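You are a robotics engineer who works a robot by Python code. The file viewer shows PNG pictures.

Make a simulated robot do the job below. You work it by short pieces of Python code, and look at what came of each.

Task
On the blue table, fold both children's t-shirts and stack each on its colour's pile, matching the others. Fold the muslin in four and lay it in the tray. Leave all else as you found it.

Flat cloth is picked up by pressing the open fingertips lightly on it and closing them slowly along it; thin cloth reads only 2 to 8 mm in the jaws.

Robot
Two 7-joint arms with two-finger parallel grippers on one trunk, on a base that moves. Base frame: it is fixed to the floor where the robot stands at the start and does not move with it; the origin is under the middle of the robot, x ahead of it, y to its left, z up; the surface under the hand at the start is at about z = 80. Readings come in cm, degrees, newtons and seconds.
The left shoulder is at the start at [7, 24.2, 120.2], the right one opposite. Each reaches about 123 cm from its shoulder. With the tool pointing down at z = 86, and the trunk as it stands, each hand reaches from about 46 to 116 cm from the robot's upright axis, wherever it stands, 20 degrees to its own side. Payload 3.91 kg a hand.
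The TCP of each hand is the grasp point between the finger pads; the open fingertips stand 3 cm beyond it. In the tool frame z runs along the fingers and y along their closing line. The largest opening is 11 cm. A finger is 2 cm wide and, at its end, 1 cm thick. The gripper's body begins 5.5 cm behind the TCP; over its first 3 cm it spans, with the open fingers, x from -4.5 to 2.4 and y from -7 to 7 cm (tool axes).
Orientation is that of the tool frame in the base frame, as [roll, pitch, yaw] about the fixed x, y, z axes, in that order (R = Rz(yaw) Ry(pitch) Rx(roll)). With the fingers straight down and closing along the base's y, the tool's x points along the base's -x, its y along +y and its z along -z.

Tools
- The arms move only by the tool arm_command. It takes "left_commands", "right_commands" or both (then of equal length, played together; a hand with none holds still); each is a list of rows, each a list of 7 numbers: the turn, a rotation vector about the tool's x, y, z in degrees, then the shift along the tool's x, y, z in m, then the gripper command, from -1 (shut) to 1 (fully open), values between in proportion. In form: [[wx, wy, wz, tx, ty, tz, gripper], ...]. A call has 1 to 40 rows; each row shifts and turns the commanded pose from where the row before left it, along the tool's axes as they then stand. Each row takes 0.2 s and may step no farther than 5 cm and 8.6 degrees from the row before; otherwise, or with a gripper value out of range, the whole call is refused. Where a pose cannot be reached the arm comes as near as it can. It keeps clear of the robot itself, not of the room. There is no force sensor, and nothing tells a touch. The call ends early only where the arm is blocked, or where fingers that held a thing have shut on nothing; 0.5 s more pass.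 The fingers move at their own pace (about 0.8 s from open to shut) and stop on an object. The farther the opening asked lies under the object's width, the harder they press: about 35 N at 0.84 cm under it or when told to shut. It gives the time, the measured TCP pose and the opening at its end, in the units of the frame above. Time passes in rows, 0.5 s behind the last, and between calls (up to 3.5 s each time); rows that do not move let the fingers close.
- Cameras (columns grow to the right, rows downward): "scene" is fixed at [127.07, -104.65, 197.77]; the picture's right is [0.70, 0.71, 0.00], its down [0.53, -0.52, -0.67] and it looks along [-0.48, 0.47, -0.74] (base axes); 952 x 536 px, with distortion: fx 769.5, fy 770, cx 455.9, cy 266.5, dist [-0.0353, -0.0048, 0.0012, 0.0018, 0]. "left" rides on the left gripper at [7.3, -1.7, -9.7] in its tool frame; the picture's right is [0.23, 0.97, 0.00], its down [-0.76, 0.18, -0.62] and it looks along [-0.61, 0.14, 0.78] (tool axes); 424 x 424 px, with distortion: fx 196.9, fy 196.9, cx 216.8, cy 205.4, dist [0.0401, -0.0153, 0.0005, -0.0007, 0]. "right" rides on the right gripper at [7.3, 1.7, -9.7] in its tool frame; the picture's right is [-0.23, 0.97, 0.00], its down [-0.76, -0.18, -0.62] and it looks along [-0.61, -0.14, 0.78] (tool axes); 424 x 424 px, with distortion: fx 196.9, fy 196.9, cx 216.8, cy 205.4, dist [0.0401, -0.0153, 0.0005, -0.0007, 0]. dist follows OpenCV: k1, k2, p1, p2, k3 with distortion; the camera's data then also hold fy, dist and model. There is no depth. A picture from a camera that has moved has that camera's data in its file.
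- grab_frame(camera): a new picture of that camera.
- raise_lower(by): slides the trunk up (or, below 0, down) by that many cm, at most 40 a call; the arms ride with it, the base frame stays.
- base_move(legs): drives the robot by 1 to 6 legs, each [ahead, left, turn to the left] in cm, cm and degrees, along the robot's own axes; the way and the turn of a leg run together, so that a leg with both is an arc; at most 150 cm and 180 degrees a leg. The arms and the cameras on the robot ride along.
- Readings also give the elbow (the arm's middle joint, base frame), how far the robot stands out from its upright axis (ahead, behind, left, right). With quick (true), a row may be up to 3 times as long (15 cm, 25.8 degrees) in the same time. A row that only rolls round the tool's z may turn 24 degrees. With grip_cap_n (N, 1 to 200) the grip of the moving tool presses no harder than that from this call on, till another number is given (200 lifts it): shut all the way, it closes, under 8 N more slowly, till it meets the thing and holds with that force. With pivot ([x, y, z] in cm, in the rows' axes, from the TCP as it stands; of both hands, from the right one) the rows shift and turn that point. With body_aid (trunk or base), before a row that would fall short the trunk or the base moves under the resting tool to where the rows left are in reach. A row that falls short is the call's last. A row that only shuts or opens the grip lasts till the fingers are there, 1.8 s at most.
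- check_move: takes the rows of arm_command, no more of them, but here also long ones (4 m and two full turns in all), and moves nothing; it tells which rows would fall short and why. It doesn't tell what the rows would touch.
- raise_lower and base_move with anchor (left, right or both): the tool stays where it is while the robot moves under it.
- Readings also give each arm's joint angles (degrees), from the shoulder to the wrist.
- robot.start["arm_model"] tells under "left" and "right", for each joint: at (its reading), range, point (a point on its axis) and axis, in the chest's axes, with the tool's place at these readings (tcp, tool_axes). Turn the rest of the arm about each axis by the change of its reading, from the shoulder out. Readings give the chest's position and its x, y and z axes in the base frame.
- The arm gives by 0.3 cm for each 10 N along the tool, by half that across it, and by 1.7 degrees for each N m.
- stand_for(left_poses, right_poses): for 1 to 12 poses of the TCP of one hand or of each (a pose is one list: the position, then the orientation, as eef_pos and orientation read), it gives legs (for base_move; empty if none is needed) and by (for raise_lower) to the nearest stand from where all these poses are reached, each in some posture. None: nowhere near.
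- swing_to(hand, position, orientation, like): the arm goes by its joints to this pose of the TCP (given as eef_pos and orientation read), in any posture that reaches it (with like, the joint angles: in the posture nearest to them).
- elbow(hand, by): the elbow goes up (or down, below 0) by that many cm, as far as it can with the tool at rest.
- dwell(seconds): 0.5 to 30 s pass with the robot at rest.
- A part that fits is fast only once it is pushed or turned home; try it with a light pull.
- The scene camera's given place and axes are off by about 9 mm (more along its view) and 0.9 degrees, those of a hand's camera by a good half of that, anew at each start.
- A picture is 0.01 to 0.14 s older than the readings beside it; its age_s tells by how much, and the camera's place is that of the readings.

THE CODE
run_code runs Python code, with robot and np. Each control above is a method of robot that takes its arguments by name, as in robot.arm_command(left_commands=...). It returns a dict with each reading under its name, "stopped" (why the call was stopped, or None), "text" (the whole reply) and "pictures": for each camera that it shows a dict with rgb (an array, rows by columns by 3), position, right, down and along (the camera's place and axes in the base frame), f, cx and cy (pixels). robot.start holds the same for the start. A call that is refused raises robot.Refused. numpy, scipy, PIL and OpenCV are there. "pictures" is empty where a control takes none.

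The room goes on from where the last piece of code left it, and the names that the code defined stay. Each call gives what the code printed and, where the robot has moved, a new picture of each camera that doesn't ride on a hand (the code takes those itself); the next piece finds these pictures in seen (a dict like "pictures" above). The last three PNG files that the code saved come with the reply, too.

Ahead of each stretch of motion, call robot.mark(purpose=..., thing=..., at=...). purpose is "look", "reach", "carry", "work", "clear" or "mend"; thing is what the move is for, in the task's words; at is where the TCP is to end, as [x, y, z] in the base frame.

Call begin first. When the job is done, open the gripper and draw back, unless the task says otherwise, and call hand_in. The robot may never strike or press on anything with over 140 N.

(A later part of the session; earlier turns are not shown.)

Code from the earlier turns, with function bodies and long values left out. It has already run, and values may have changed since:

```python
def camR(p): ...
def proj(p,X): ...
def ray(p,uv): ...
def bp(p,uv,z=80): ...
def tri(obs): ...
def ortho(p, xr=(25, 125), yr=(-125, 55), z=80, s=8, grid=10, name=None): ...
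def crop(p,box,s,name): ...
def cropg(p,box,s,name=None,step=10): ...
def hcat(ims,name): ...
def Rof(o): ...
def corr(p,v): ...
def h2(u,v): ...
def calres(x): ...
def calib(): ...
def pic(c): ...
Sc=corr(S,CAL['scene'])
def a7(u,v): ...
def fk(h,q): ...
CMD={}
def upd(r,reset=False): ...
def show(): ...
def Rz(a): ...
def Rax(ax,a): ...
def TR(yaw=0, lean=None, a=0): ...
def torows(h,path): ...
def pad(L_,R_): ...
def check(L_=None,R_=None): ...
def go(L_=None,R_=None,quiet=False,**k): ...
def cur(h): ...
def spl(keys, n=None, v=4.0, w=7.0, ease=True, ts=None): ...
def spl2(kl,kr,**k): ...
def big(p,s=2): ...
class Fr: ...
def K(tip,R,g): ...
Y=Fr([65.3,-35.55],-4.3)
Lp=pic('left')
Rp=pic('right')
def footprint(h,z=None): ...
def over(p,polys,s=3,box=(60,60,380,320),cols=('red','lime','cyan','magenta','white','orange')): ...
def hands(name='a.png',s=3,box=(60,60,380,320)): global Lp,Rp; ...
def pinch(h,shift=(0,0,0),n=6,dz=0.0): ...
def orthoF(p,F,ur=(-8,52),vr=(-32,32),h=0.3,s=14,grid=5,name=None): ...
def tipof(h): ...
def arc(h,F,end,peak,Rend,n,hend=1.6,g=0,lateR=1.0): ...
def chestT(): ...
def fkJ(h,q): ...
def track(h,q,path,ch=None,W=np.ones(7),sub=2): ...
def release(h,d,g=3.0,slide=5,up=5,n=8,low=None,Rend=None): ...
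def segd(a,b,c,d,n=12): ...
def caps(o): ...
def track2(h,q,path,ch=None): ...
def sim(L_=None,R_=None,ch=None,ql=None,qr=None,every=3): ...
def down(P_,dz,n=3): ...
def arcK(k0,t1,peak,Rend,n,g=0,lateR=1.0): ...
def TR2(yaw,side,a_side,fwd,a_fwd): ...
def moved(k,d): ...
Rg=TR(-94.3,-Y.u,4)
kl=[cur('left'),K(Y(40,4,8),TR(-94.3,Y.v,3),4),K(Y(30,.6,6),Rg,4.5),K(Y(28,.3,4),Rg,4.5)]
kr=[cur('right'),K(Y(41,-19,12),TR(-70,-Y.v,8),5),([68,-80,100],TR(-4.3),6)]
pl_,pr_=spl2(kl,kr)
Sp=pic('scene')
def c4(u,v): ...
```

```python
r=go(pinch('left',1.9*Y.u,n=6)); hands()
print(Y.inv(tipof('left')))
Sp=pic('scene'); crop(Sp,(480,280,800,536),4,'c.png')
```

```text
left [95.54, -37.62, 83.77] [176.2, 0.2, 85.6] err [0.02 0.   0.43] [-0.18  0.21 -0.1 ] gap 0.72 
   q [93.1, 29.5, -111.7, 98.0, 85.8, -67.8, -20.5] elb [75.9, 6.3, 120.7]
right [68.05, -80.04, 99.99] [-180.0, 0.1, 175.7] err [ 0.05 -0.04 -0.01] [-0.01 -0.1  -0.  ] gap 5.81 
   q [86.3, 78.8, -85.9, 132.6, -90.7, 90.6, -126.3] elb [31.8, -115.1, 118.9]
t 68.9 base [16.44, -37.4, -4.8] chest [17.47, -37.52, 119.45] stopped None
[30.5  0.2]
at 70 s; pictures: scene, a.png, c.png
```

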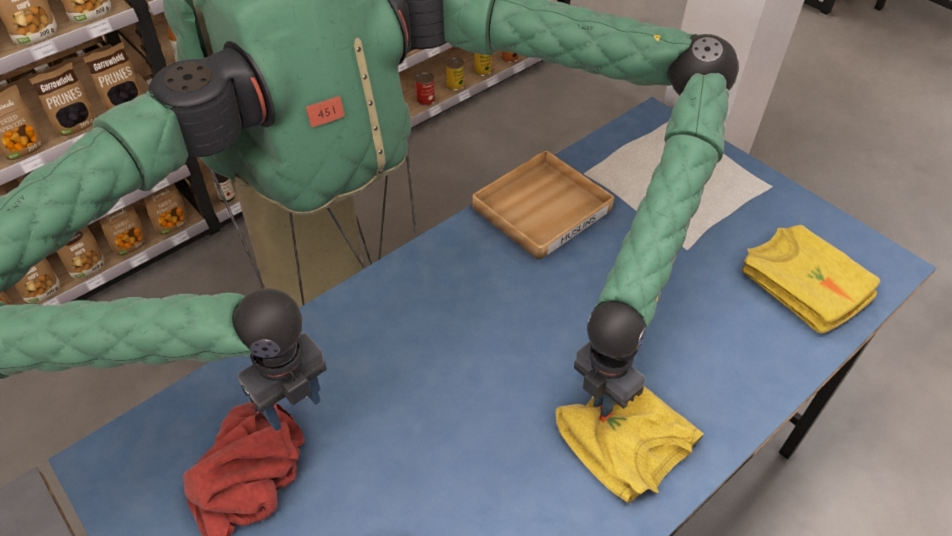

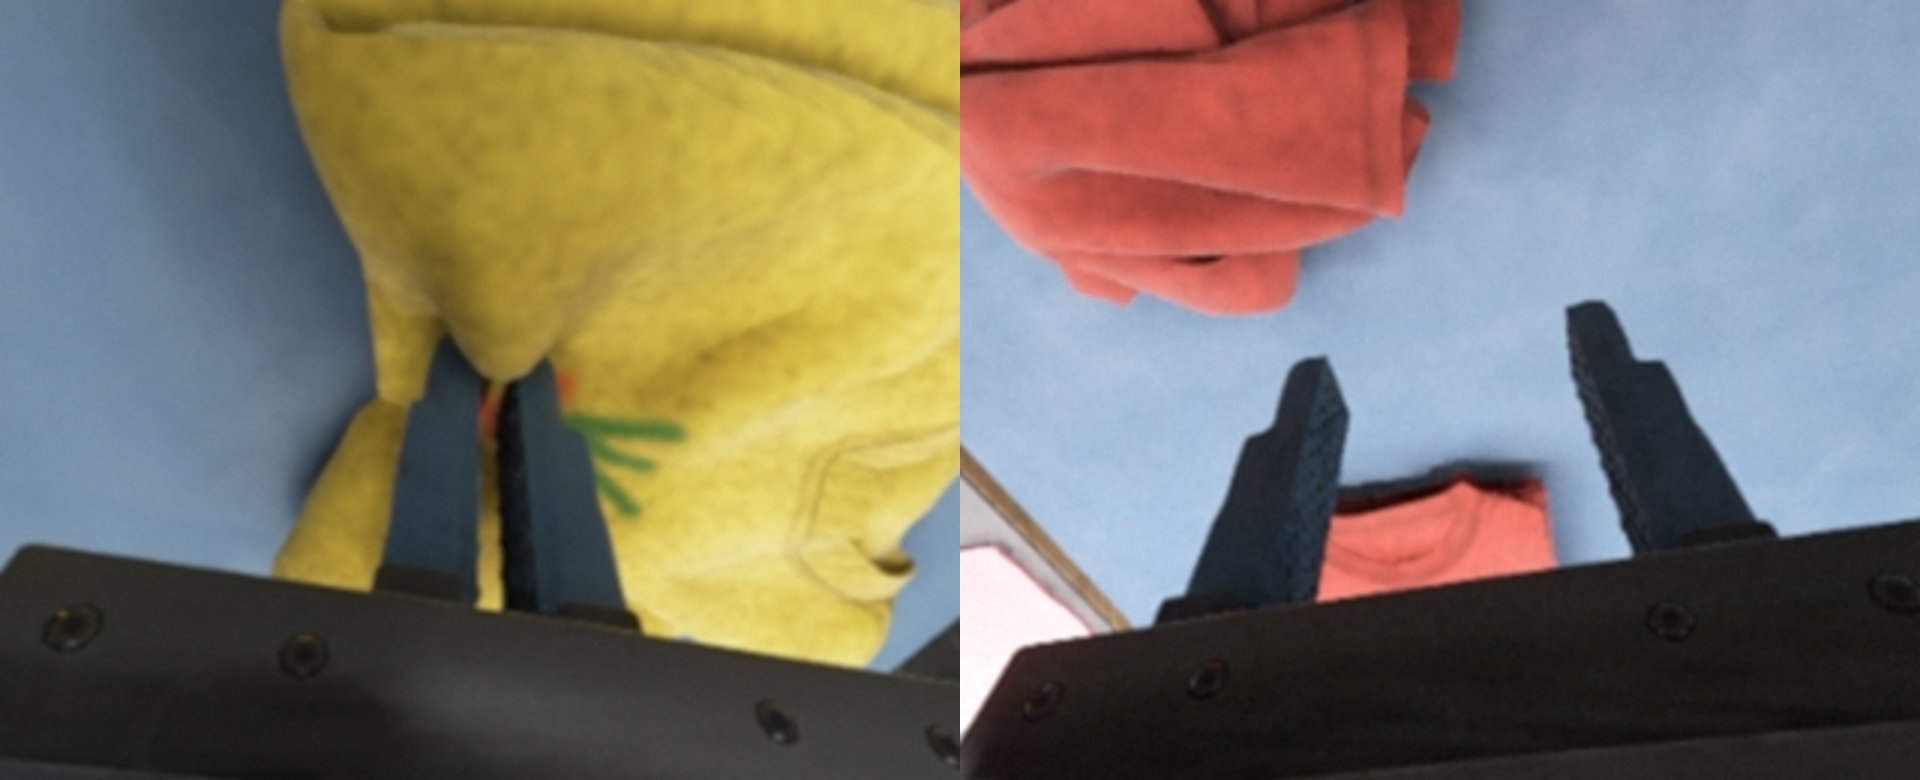

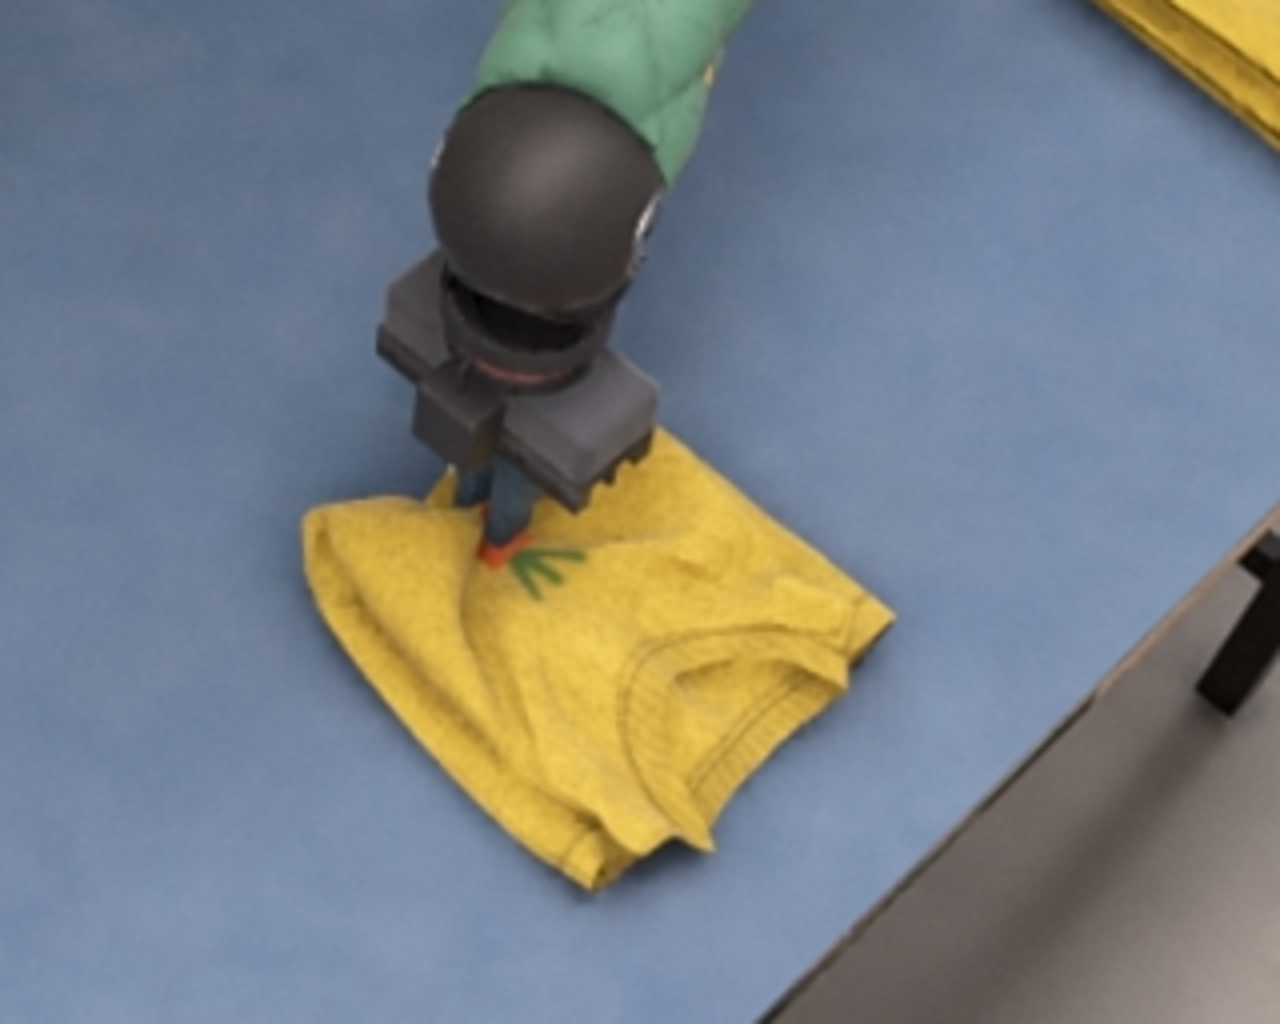

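```python
PY=Fr([94.8,16.5],-6.5)
pl_=spl([cur('left'),K(Y(32,.5,9),TR(-94.3,-Y.u,4),0),K(Y(33,3,18),TR(-88),0),K(Y(31,10,22),TR(-60),0)],v=3.2)
a,b=sim(pl_); check(pl_)
robot.mark(purpose='carry',thing='yellow t-shirt to the yellow pile',at=list(PY(16,0,8)))
r=go(pl_); hands(box=(0,0,424,320),s=2)
Sp=pic('scene'); crop(Sp,(520,180,840,480),4,'c.png')
```

```text
min clearance 35.5 (parts 0,0) at row 0
L elbow min z 120.4 at [ 76.     5.64 120.44] end [ 70.58  14.07 130.89] miss 0.0 
   qmin [  93.   29. -112.   94.   86.  -81.  -24.] qmax [ 106.   38. -106.   99.  102.  -68.    2.] qend [ 106.   38. -107.   99.  102.  -81.    2.]
R elbow min z 118.8 at [  32.14 -114.92  118.79] end [  32.14 -114.92  118.79] miss 0.0 
   qmin [  86.   78.  -86.  131.  -91.   90. -127.] qmax [  86.   78.  -86.  131.  -91.   90. -127.] qend [  86.   78.  -86.  131.  -91.   90. -127.]
left 13 rows; max step 0.033 6.4
every row is in reach
left [96.96, -27.98, 105.0] [179.8, -0.1, 119.9] err [-0.   -0.08  0.  ] [ 0.19 -0.12 -0.1 ] gap 0.63 
   q [106.5, 39.4, -107.2, 100.9, 100.7, -81.1, 3.1] elb [70.3, 14.7, 131.6]
right [68.09, -80.06, 99.96] [-180.0, 0.1, 175.7] err [ 0.09 -0.06 -0.04] [-0.01 -0.1  -0.  ] gap 5.81 
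   q [87.1, 79.0, -87.7, 132.6, -91.2, 89.7, -126.5] elb [31.7, -115.2, 119.6]
t 72.6 base [16.44, -37.41, -4.8] chest [17.62, -37.45, 120.08] stopped None
at 74 s; pictures: scene, a.png, c.png
```

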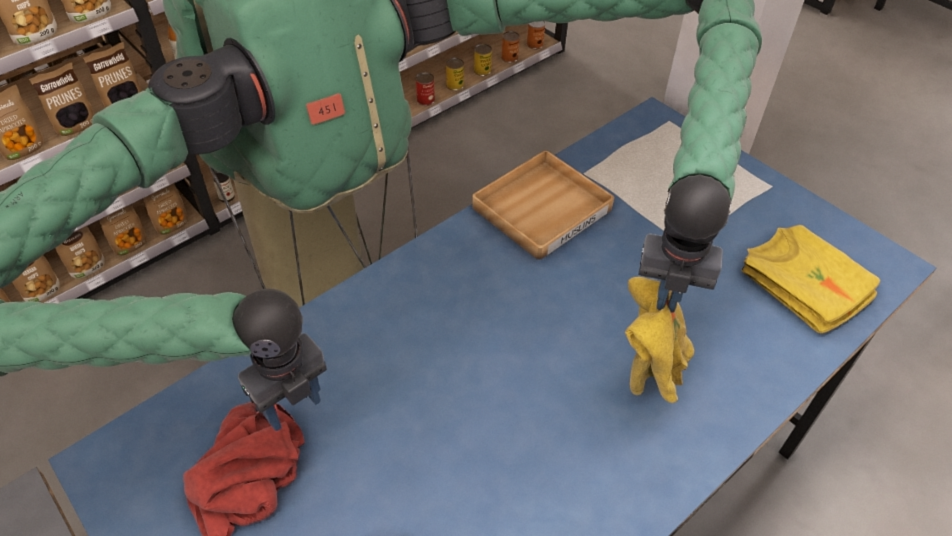

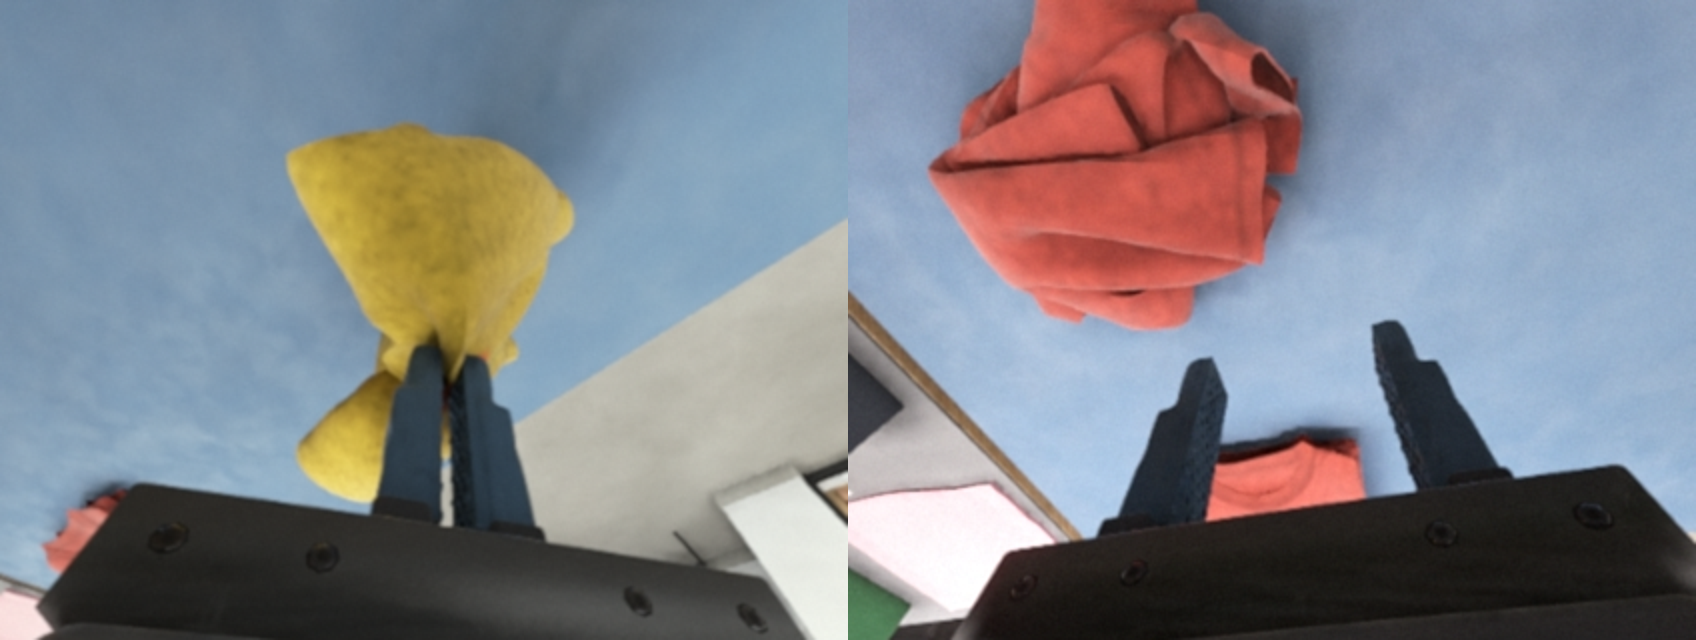

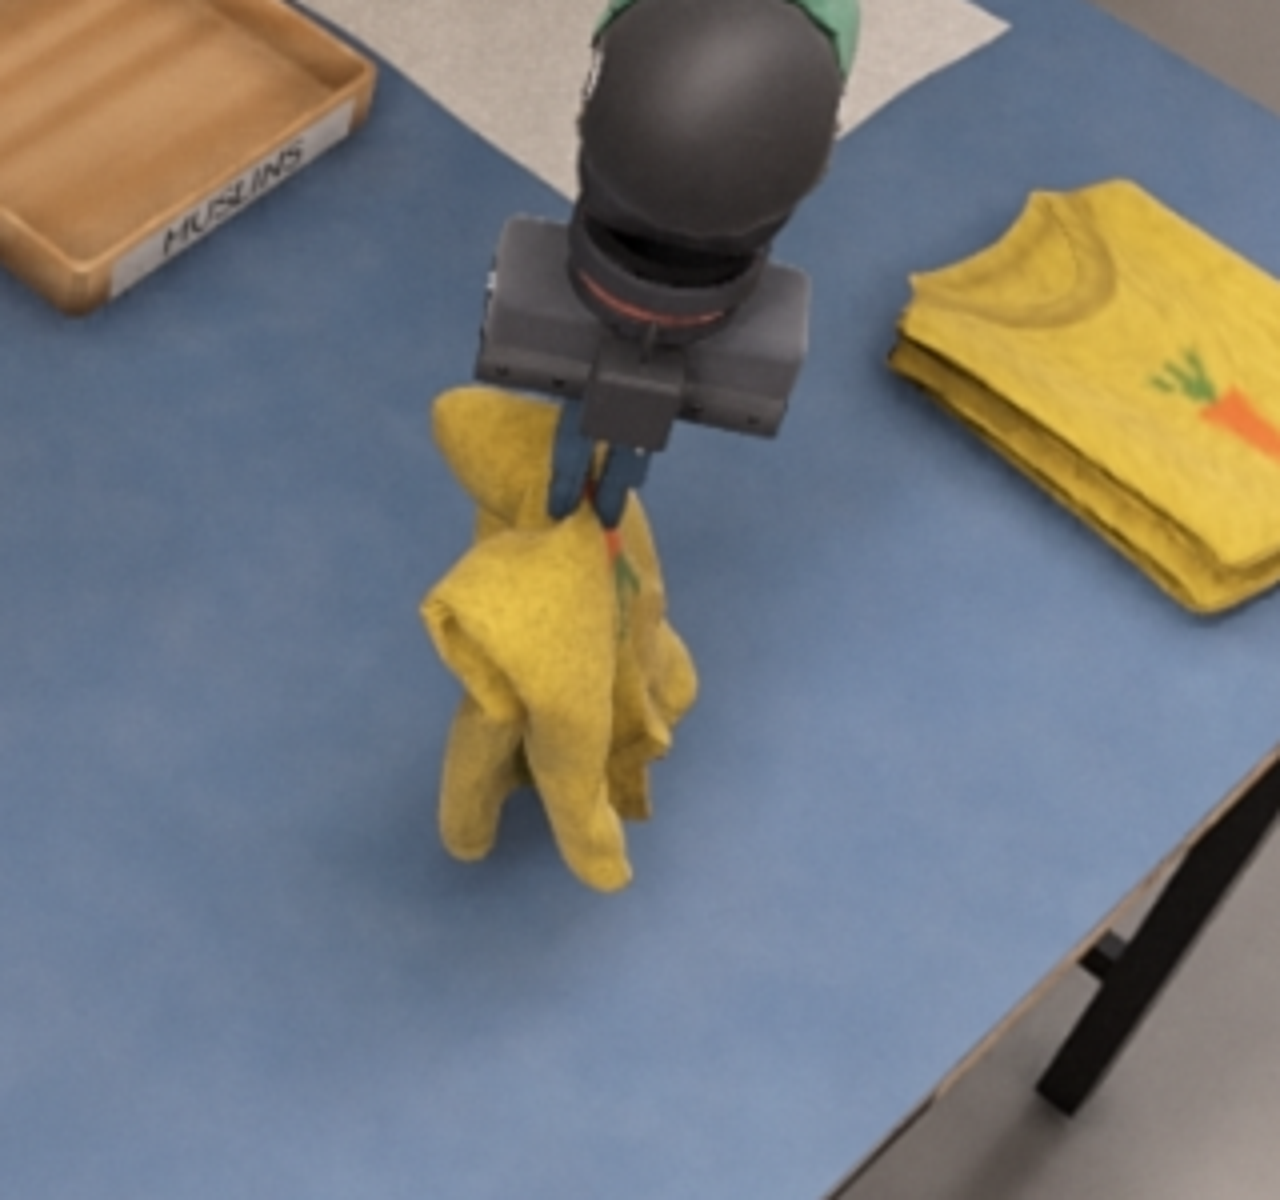

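```python
def bpl(p,uv,p0,n):
    d=ray(p,uv);o=np.array(p['position']); return o+d*((np.array(p0)-o)@n)/(d@n)
t=tipof('left');R=CMD['left'][1]
for nm,uv,off in[('hem',(465,858),7.5),('shoulder',(610,890),7.5),('ear',(422,607),8.5),('collar',(650,818),0),('ear2',(435,400),-8.5),('far sh',(695,700),-7.5)]:
    X=bpl(Sp,(520+uv[0]/4,180+uv[1]/4),t-off*R[:,0],R[:,0]); print(nm,R.T@(X-t))
crop(Sp,(610,265,715,415),8,'c.png')
```

```text
hem [-7.5  -1.07 15.12]
shoulder [-7.5   4.93 15.09]
ear [-8.5  -5.64 -2.22]
collar [ 0.    7.11 20.05]
ear2 [ 8.5  -5.91  5.2 ]
far sh [ 7.5   8.75 20.79]
at 74 s; pictures: c.png
```

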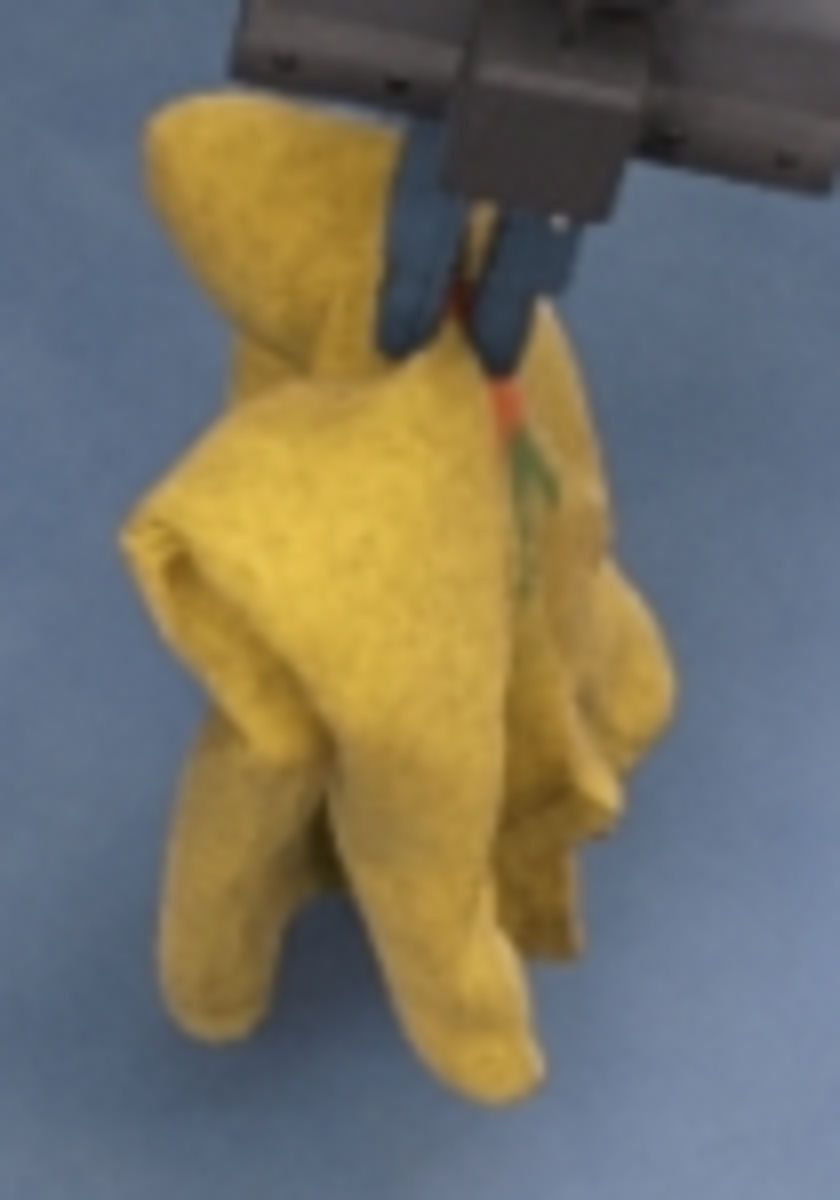

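```python
p0=cur('left'); pl_=[]
n=12
for i in range(1,n+1):
    s=i/n; s=s-np.sin(2*np.pi*s)/(2*np.pi)*.7
    pl_.append((p0[0]+(np.array([90,-12,106.5])-p0[0])*s,TR(-60+143.5*s),0))
a,b=sim(pl_); check(pl_)
print(np.linalg.norm(np.array(torows('left',pl_))[:,:3],axis=1))
```

```text
min clearance 35.5 (parts 0,0) at row 0
L elbow min z 131.2 at [ 70.55  14.56 131.22] end [ 59.35  26.71 133.67] miss 0.0 
   qmin [ 106.   39. -118.  100.  101.  -81.    6.] qmax [ 117.   55. -108.  111.  102.  -80.  139.] qend [ 117.   55. -118.  111.  102.  -80.  139.]
R elbow min z 119.6 at [  32.11 -114.88  119.57] end [  32.11 -114.88  119.57] miss 0.0 
   qmin [  87.   78.  -88.  131.  -91.   89. -127.] qmax [  87.   78.  -88.  131.  -91.   89. -127.] qend [  87.   78.  -88.  131.  -91.   89. -127.]
left 12 rows; max step 0.024 20.0
every row is in reach
[ 3.96  6.11  9.82 14.1  17.81 19.95 19.95 17.81 14.1   9.82  6.11  3.96]
at 74 s; pictures: scene
```

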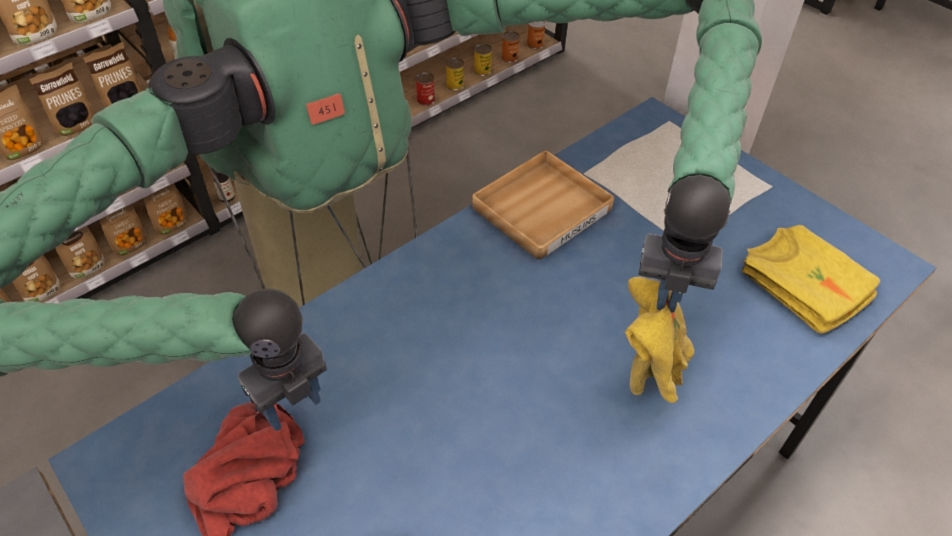

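```python
pl_=[];n=21
for i in range(1,n+1):
    s=i/n;a_=.16; s=(s*s/(2*a_) if s<a_ else 1-a_-(1-s)**2/(2*a_) if s>1-a_ else s-a_/2)/(1-a_)
    pl_.append((p0[0]+(np.array([90,-12,106.5])-p0[0])*s,TR(-60+143.5*s),0))
r=go(pl_); hands(box=(0,0,424,320),s=2)
Sp=pic('scene'); crop(Sp,(620,200,770,380),6,'c.png')
```

```text
left [90.06, -12.0, 106.51] [179.9, 0.1, -96.4] err [0.06 0.   0.01] [0.11 0.09 0.1 ] gap 0.44 
   q [117.6, 55.9, -118.1, 112.6, 102.0, -79.9, 139.8] elb [58.7, 27.1, 133.9]
right [68.07, -80.02, 99.98] [-180.0, 0.1, 175.7] err [ 0.07 -0.02 -0.02] [-0.01 -0.1  -0.  ] gap 5.81 
   q [87.0, 79.0, -87.7, 132.5, -91.3, 89.6, -126.6] elb [31.7, -115.1, 119.6]
t 78.5 base [16.44, -37.4, -4.8] chest [17.5, -37.3, 120.1] stopped None
at 80 s; pictures: scene, a.png, c.png
```

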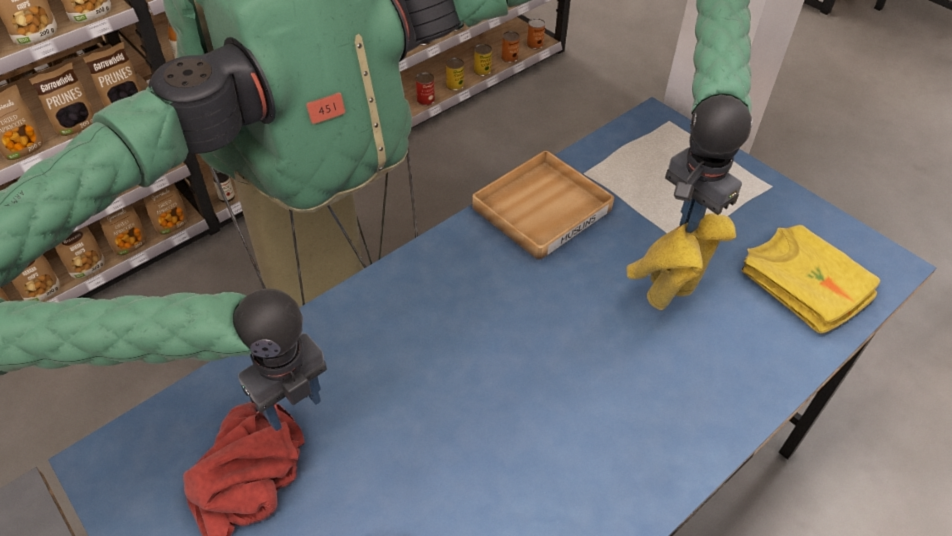

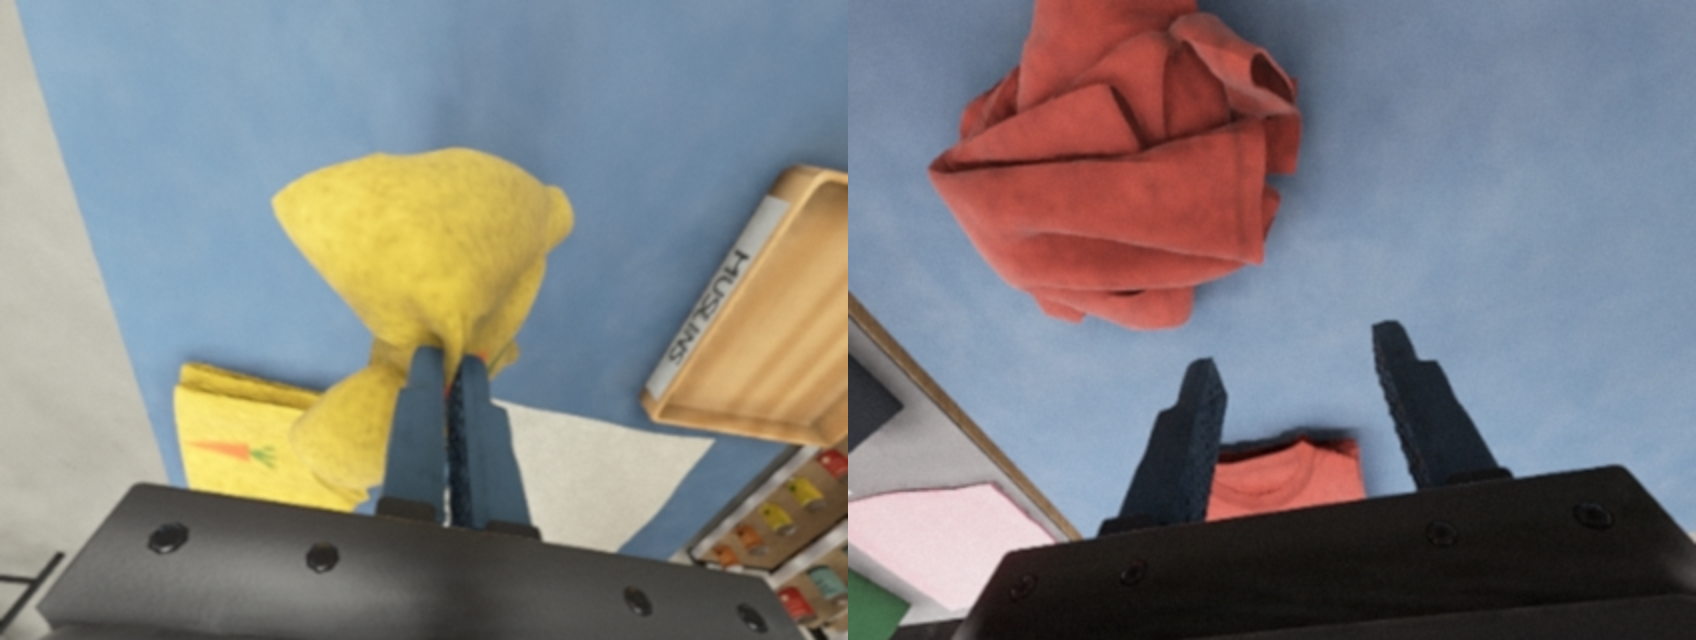

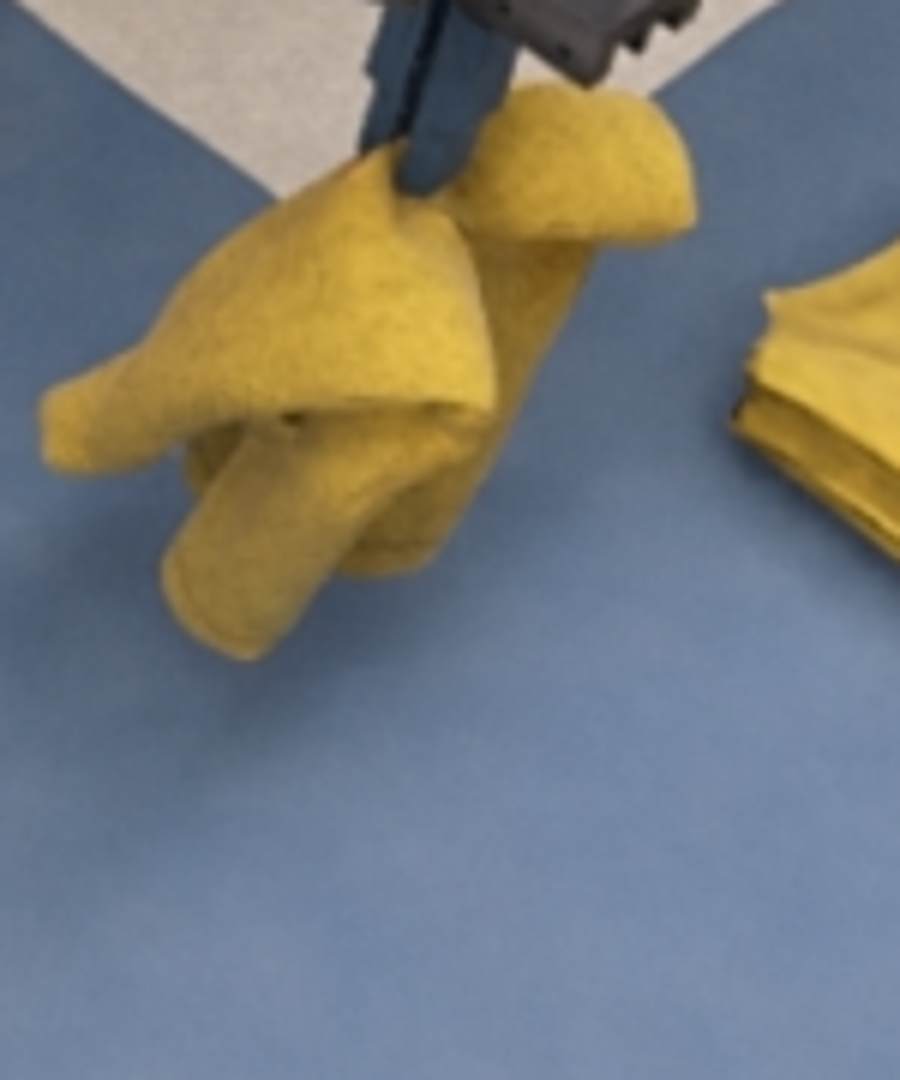

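```python
Rq=TR(83.5)
keys=[cur('left'),K(PY(-6,-12,25.5),Rq,0),K(PY(-3.5,-1,25),Rq,0),K(PY(1,0,21.8),Rq,0),K(PY(8,0,16),Rq,0),K(PY(14.5,0,10.5),Rq,0),K(PY(16.5,0,7.5),Rq,0),K(PY(15.8,0,5.0),Rq,0)]
pl_=spl(keys,v=3.0)
a,b=sim(pl_); check(pl_)
r=go(pl_); hands(box=(0,0,424,320),s=2)
Sp=pic('scene'); crop(Sp,(720,170,900,350),6,'c.png')
```

```text
min clearance 35.5 (parts 0,0) at row 23
L elbow min z 123.6 at [ 64.27  24.33 123.57] end [ 64.27  24.33 123.57] miss 0.0 
   qmin [  99.   51. -122.   67.   98.  -89.   99.] qmax [ 122.   74. -118.  113.  106.  -70.  139.] qend [  99.   52. -122.   67.  105.  -70.  100.]
R elbow min z 119.7 at [  31.97 -114.74  119.66] end [  31.97 -114.74  119.66] miss 0.0 
   qmin [  87.   78.  -88.  131.  -91.   89. -127.] qmax [  87.   78.  -88.  131.  -91.   89. -127.] qend [  87.   78.  -88.  131.  -91.   89. -127.]
left 24 rows; max step 0.036 0.0
every row is in reach
left [110.7, 14.65, 88.44] [-179.7, 0.1, -96.6] err [ 0.2  -0.06  0.44] [ 0.07 -0.31 -0.1 ] gap 0.44 
   q [99.6, 53.0, -121.3, 69.5, 104.1, -69.6, 100.4] elb [63.5, 25.0, 124.2]
right [68.04, -80.0, 100.0] [-180.0, 0.1, 175.7] err [ 0.04 -0.    0.  ] [-0.01 -0.1  -0.  ] gap 5.81 
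   q [87.0, 79.1, -87.7, 132.5, -91.3, 89.6, -126.6] elb [31.6, -115.2, 119.6]
t 85.3 base [16.44, -37.4, -4.8] chest [17.55, -37.27, 120.14] stopped None
at 88 s; pictures: scene, a.png, c.png
```

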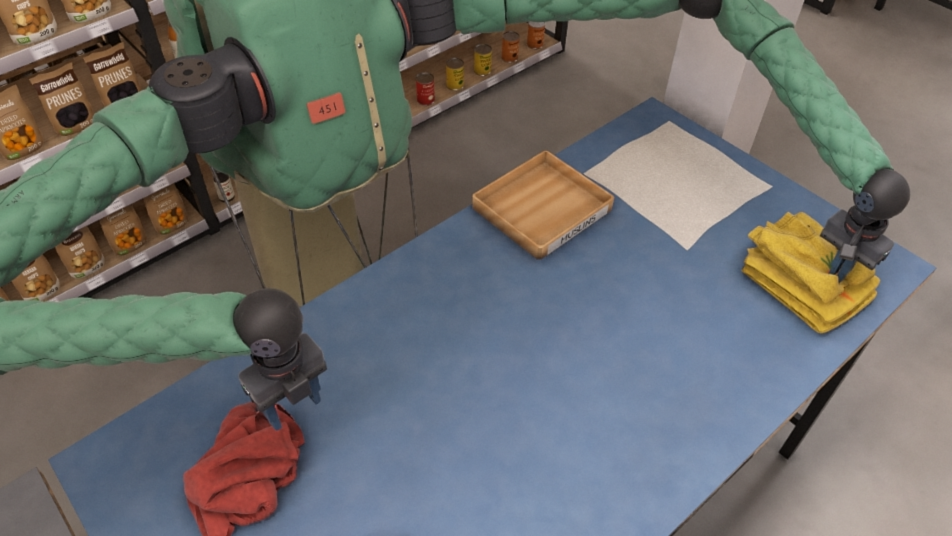

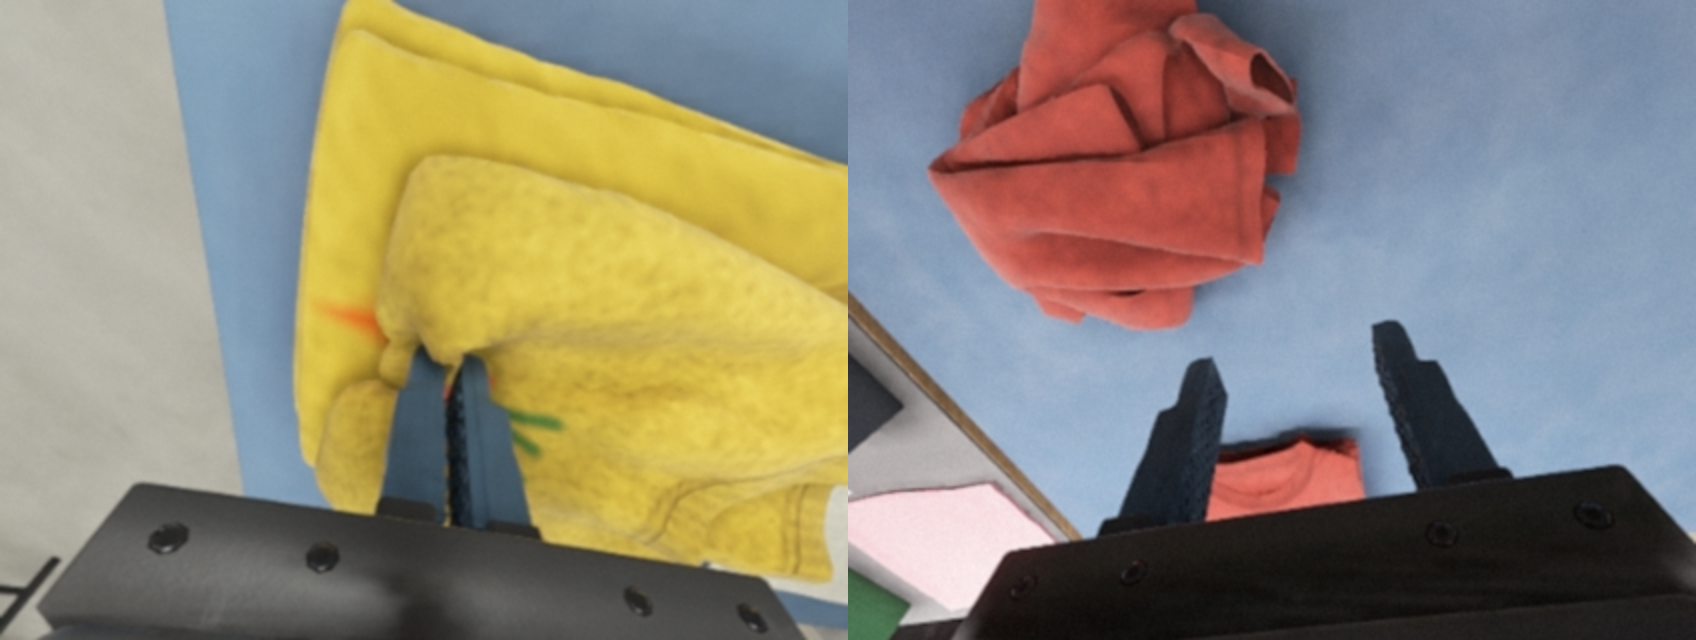

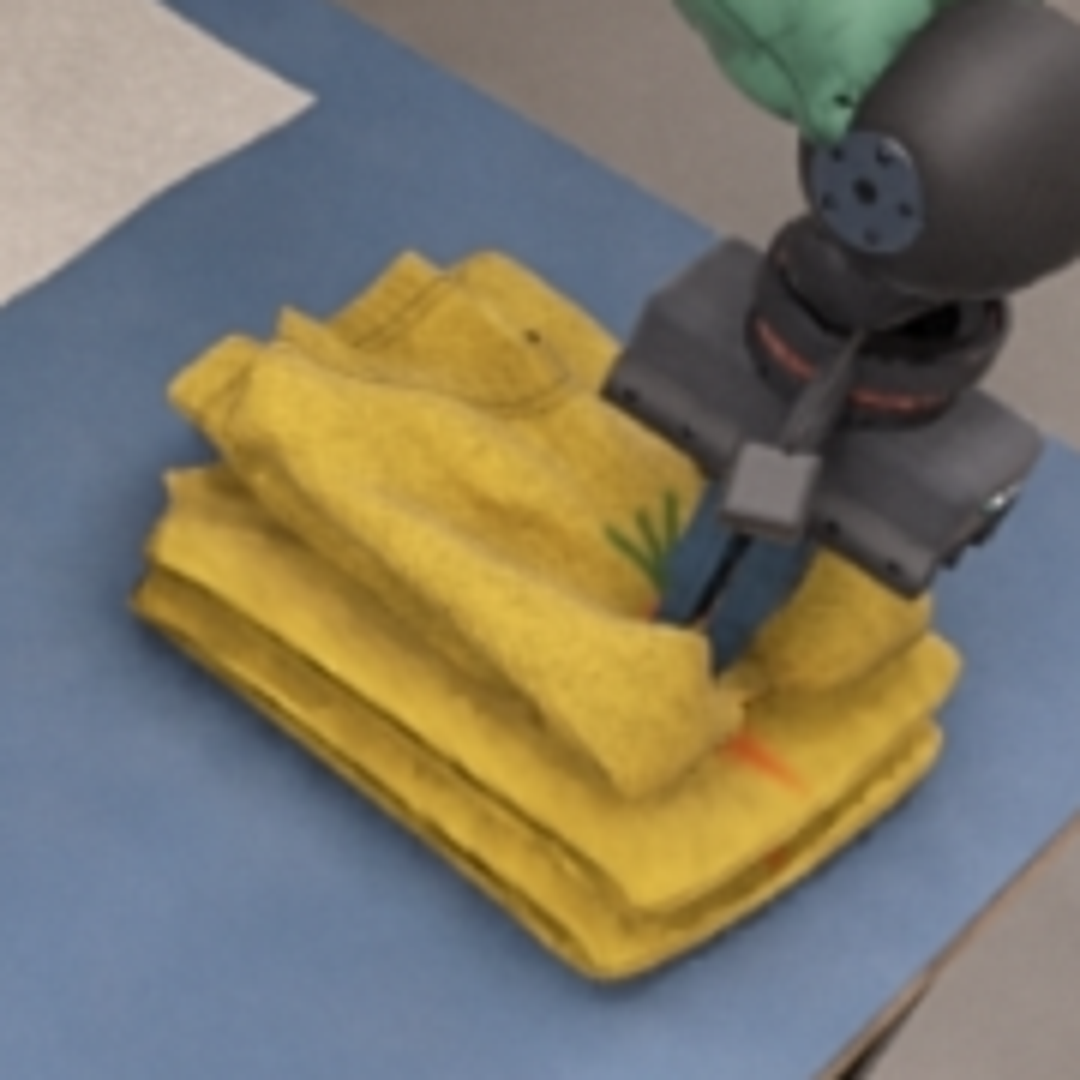

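```python
hcat([orthoF(Sc,PY,ur=(-8,28),vr=(-16,16),s=20,h=3.3,grid=4),orthoF(Sp,PY,ur=(-8,28),vr=(-16,16),s=20,h=6,grid=4),orthoF(Lp,PY,ur=(-8,28),vr=(-16,16),s=20,h=6,grid=4)],'a.png')
def c6(u,v): return (720+(u+.5)/6-.5,170+(v+.5)/6-.5)
for nm,a_,b_ in[('pile carrot tip',h2(310,306),c6(808,790)),('green',h2(560,424),c6(608,528)),('collar tip far',h2(828,582),c6(408,252))]:
    X,e=tri([(Lp,a_),(Sp,b_)]); print(nm,PY.inv(X),X[2],e[0])
```

```text
pile carrot tip [21.46 -0.39] 83.45855214015596 0.05913214156375676
green [12.26 -0.53] 88.0345004032926 0.006908597222516602
collar tip far [1.58 2.34] 90.34383615846075 0.045295486443335024
at 88 s; pictures: a.png
```

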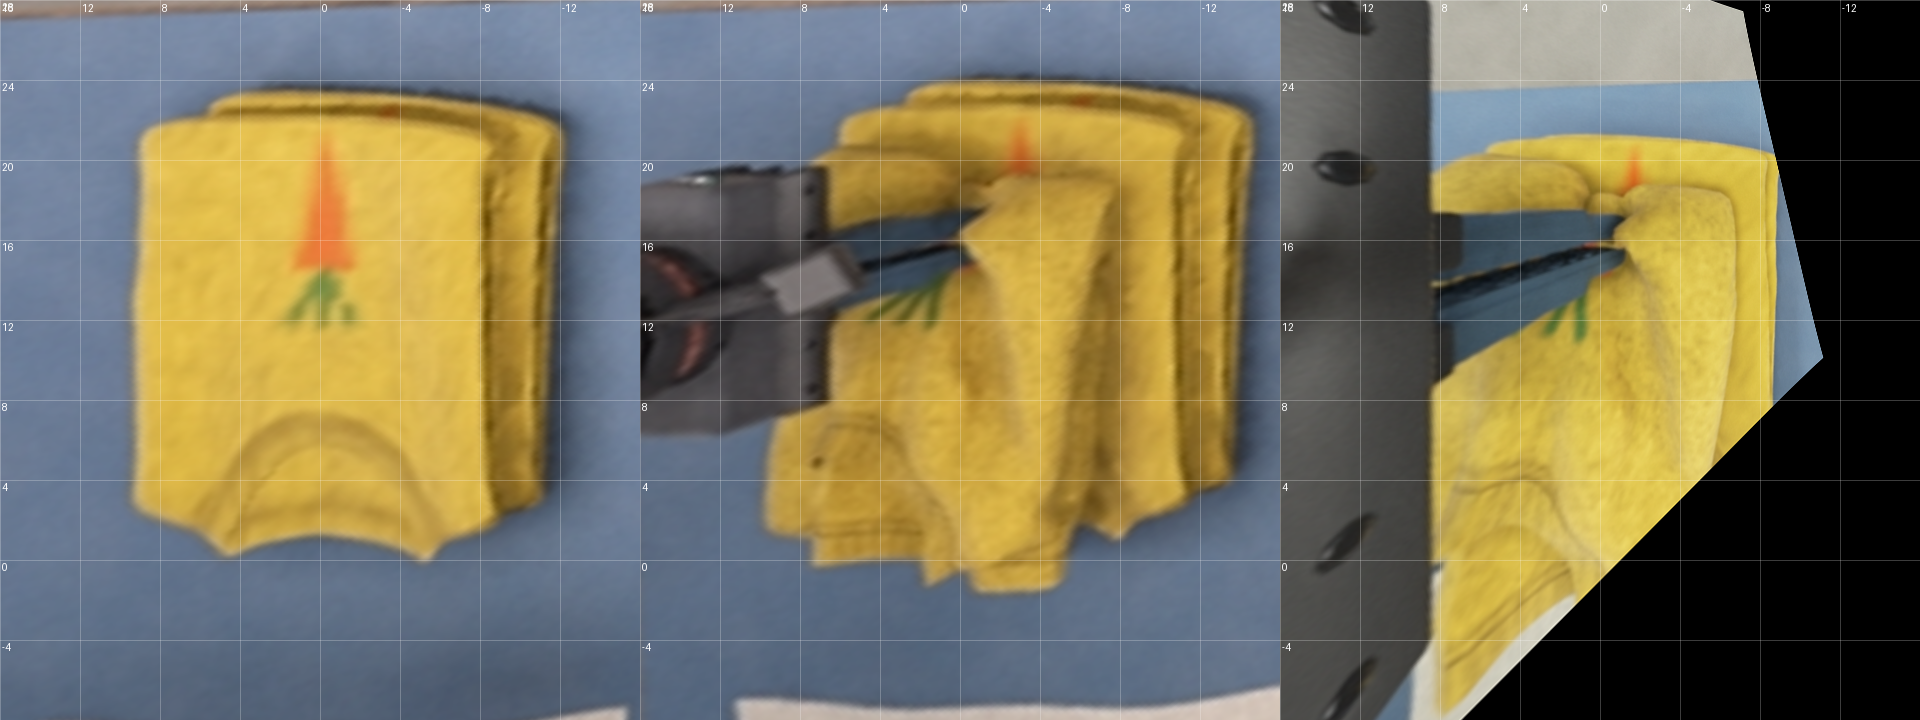

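```python
p,R,g=cur('left')
pl_=[(p+PY.u*x/2,R,x) for x in (1.4,2.3,3.2,4.1,5.0,5.0)]
e=pl_[-1]
pl_+=spl([e,(e[0]+[0,0,4],R,5),(e[0]+[0,0,10]-3*PY.u,R,5)],v=3)
robot.mark(purpose='clear',thing='yellow t-shirt (let go on the pile)',at=list(pl_[-1][0]))
r=go(pl_); hands(box=(0,0,424,320),s=2)
Sp=pic('scene'); crop(Sp,(720,170,900,350),6,'c.png')
```

```text
left [110.03, 14.73, 97.98] [179.9, -0.2, -96.6] err [ 0.03 -0.04 -0.02] [-0.19  0.12 -0.1 ] gap 5.0 
   q [106.8, 54.8, -120.9, 72.3, 104.7, -76.6, 101.0] elb [61.5, 26.2, 128.1]
right [68.1, -79.93, 100.01] [-180.0, 0.1, 175.7] err [0.1  0.07 0.01] [-0.01 -0.1  -0.  ] gap 5.81 
   q [87.1, 79.1, -87.7, 132.6, -91.3, 89.7, -126.6] elb [31.6, -115.2, 119.6]
t 91.7 base [16.44, -37.4, -4.8] chest [17.61, -37.21, 120.1] stopped None
at 92 s; pictures: scene, a.png, c.png
```

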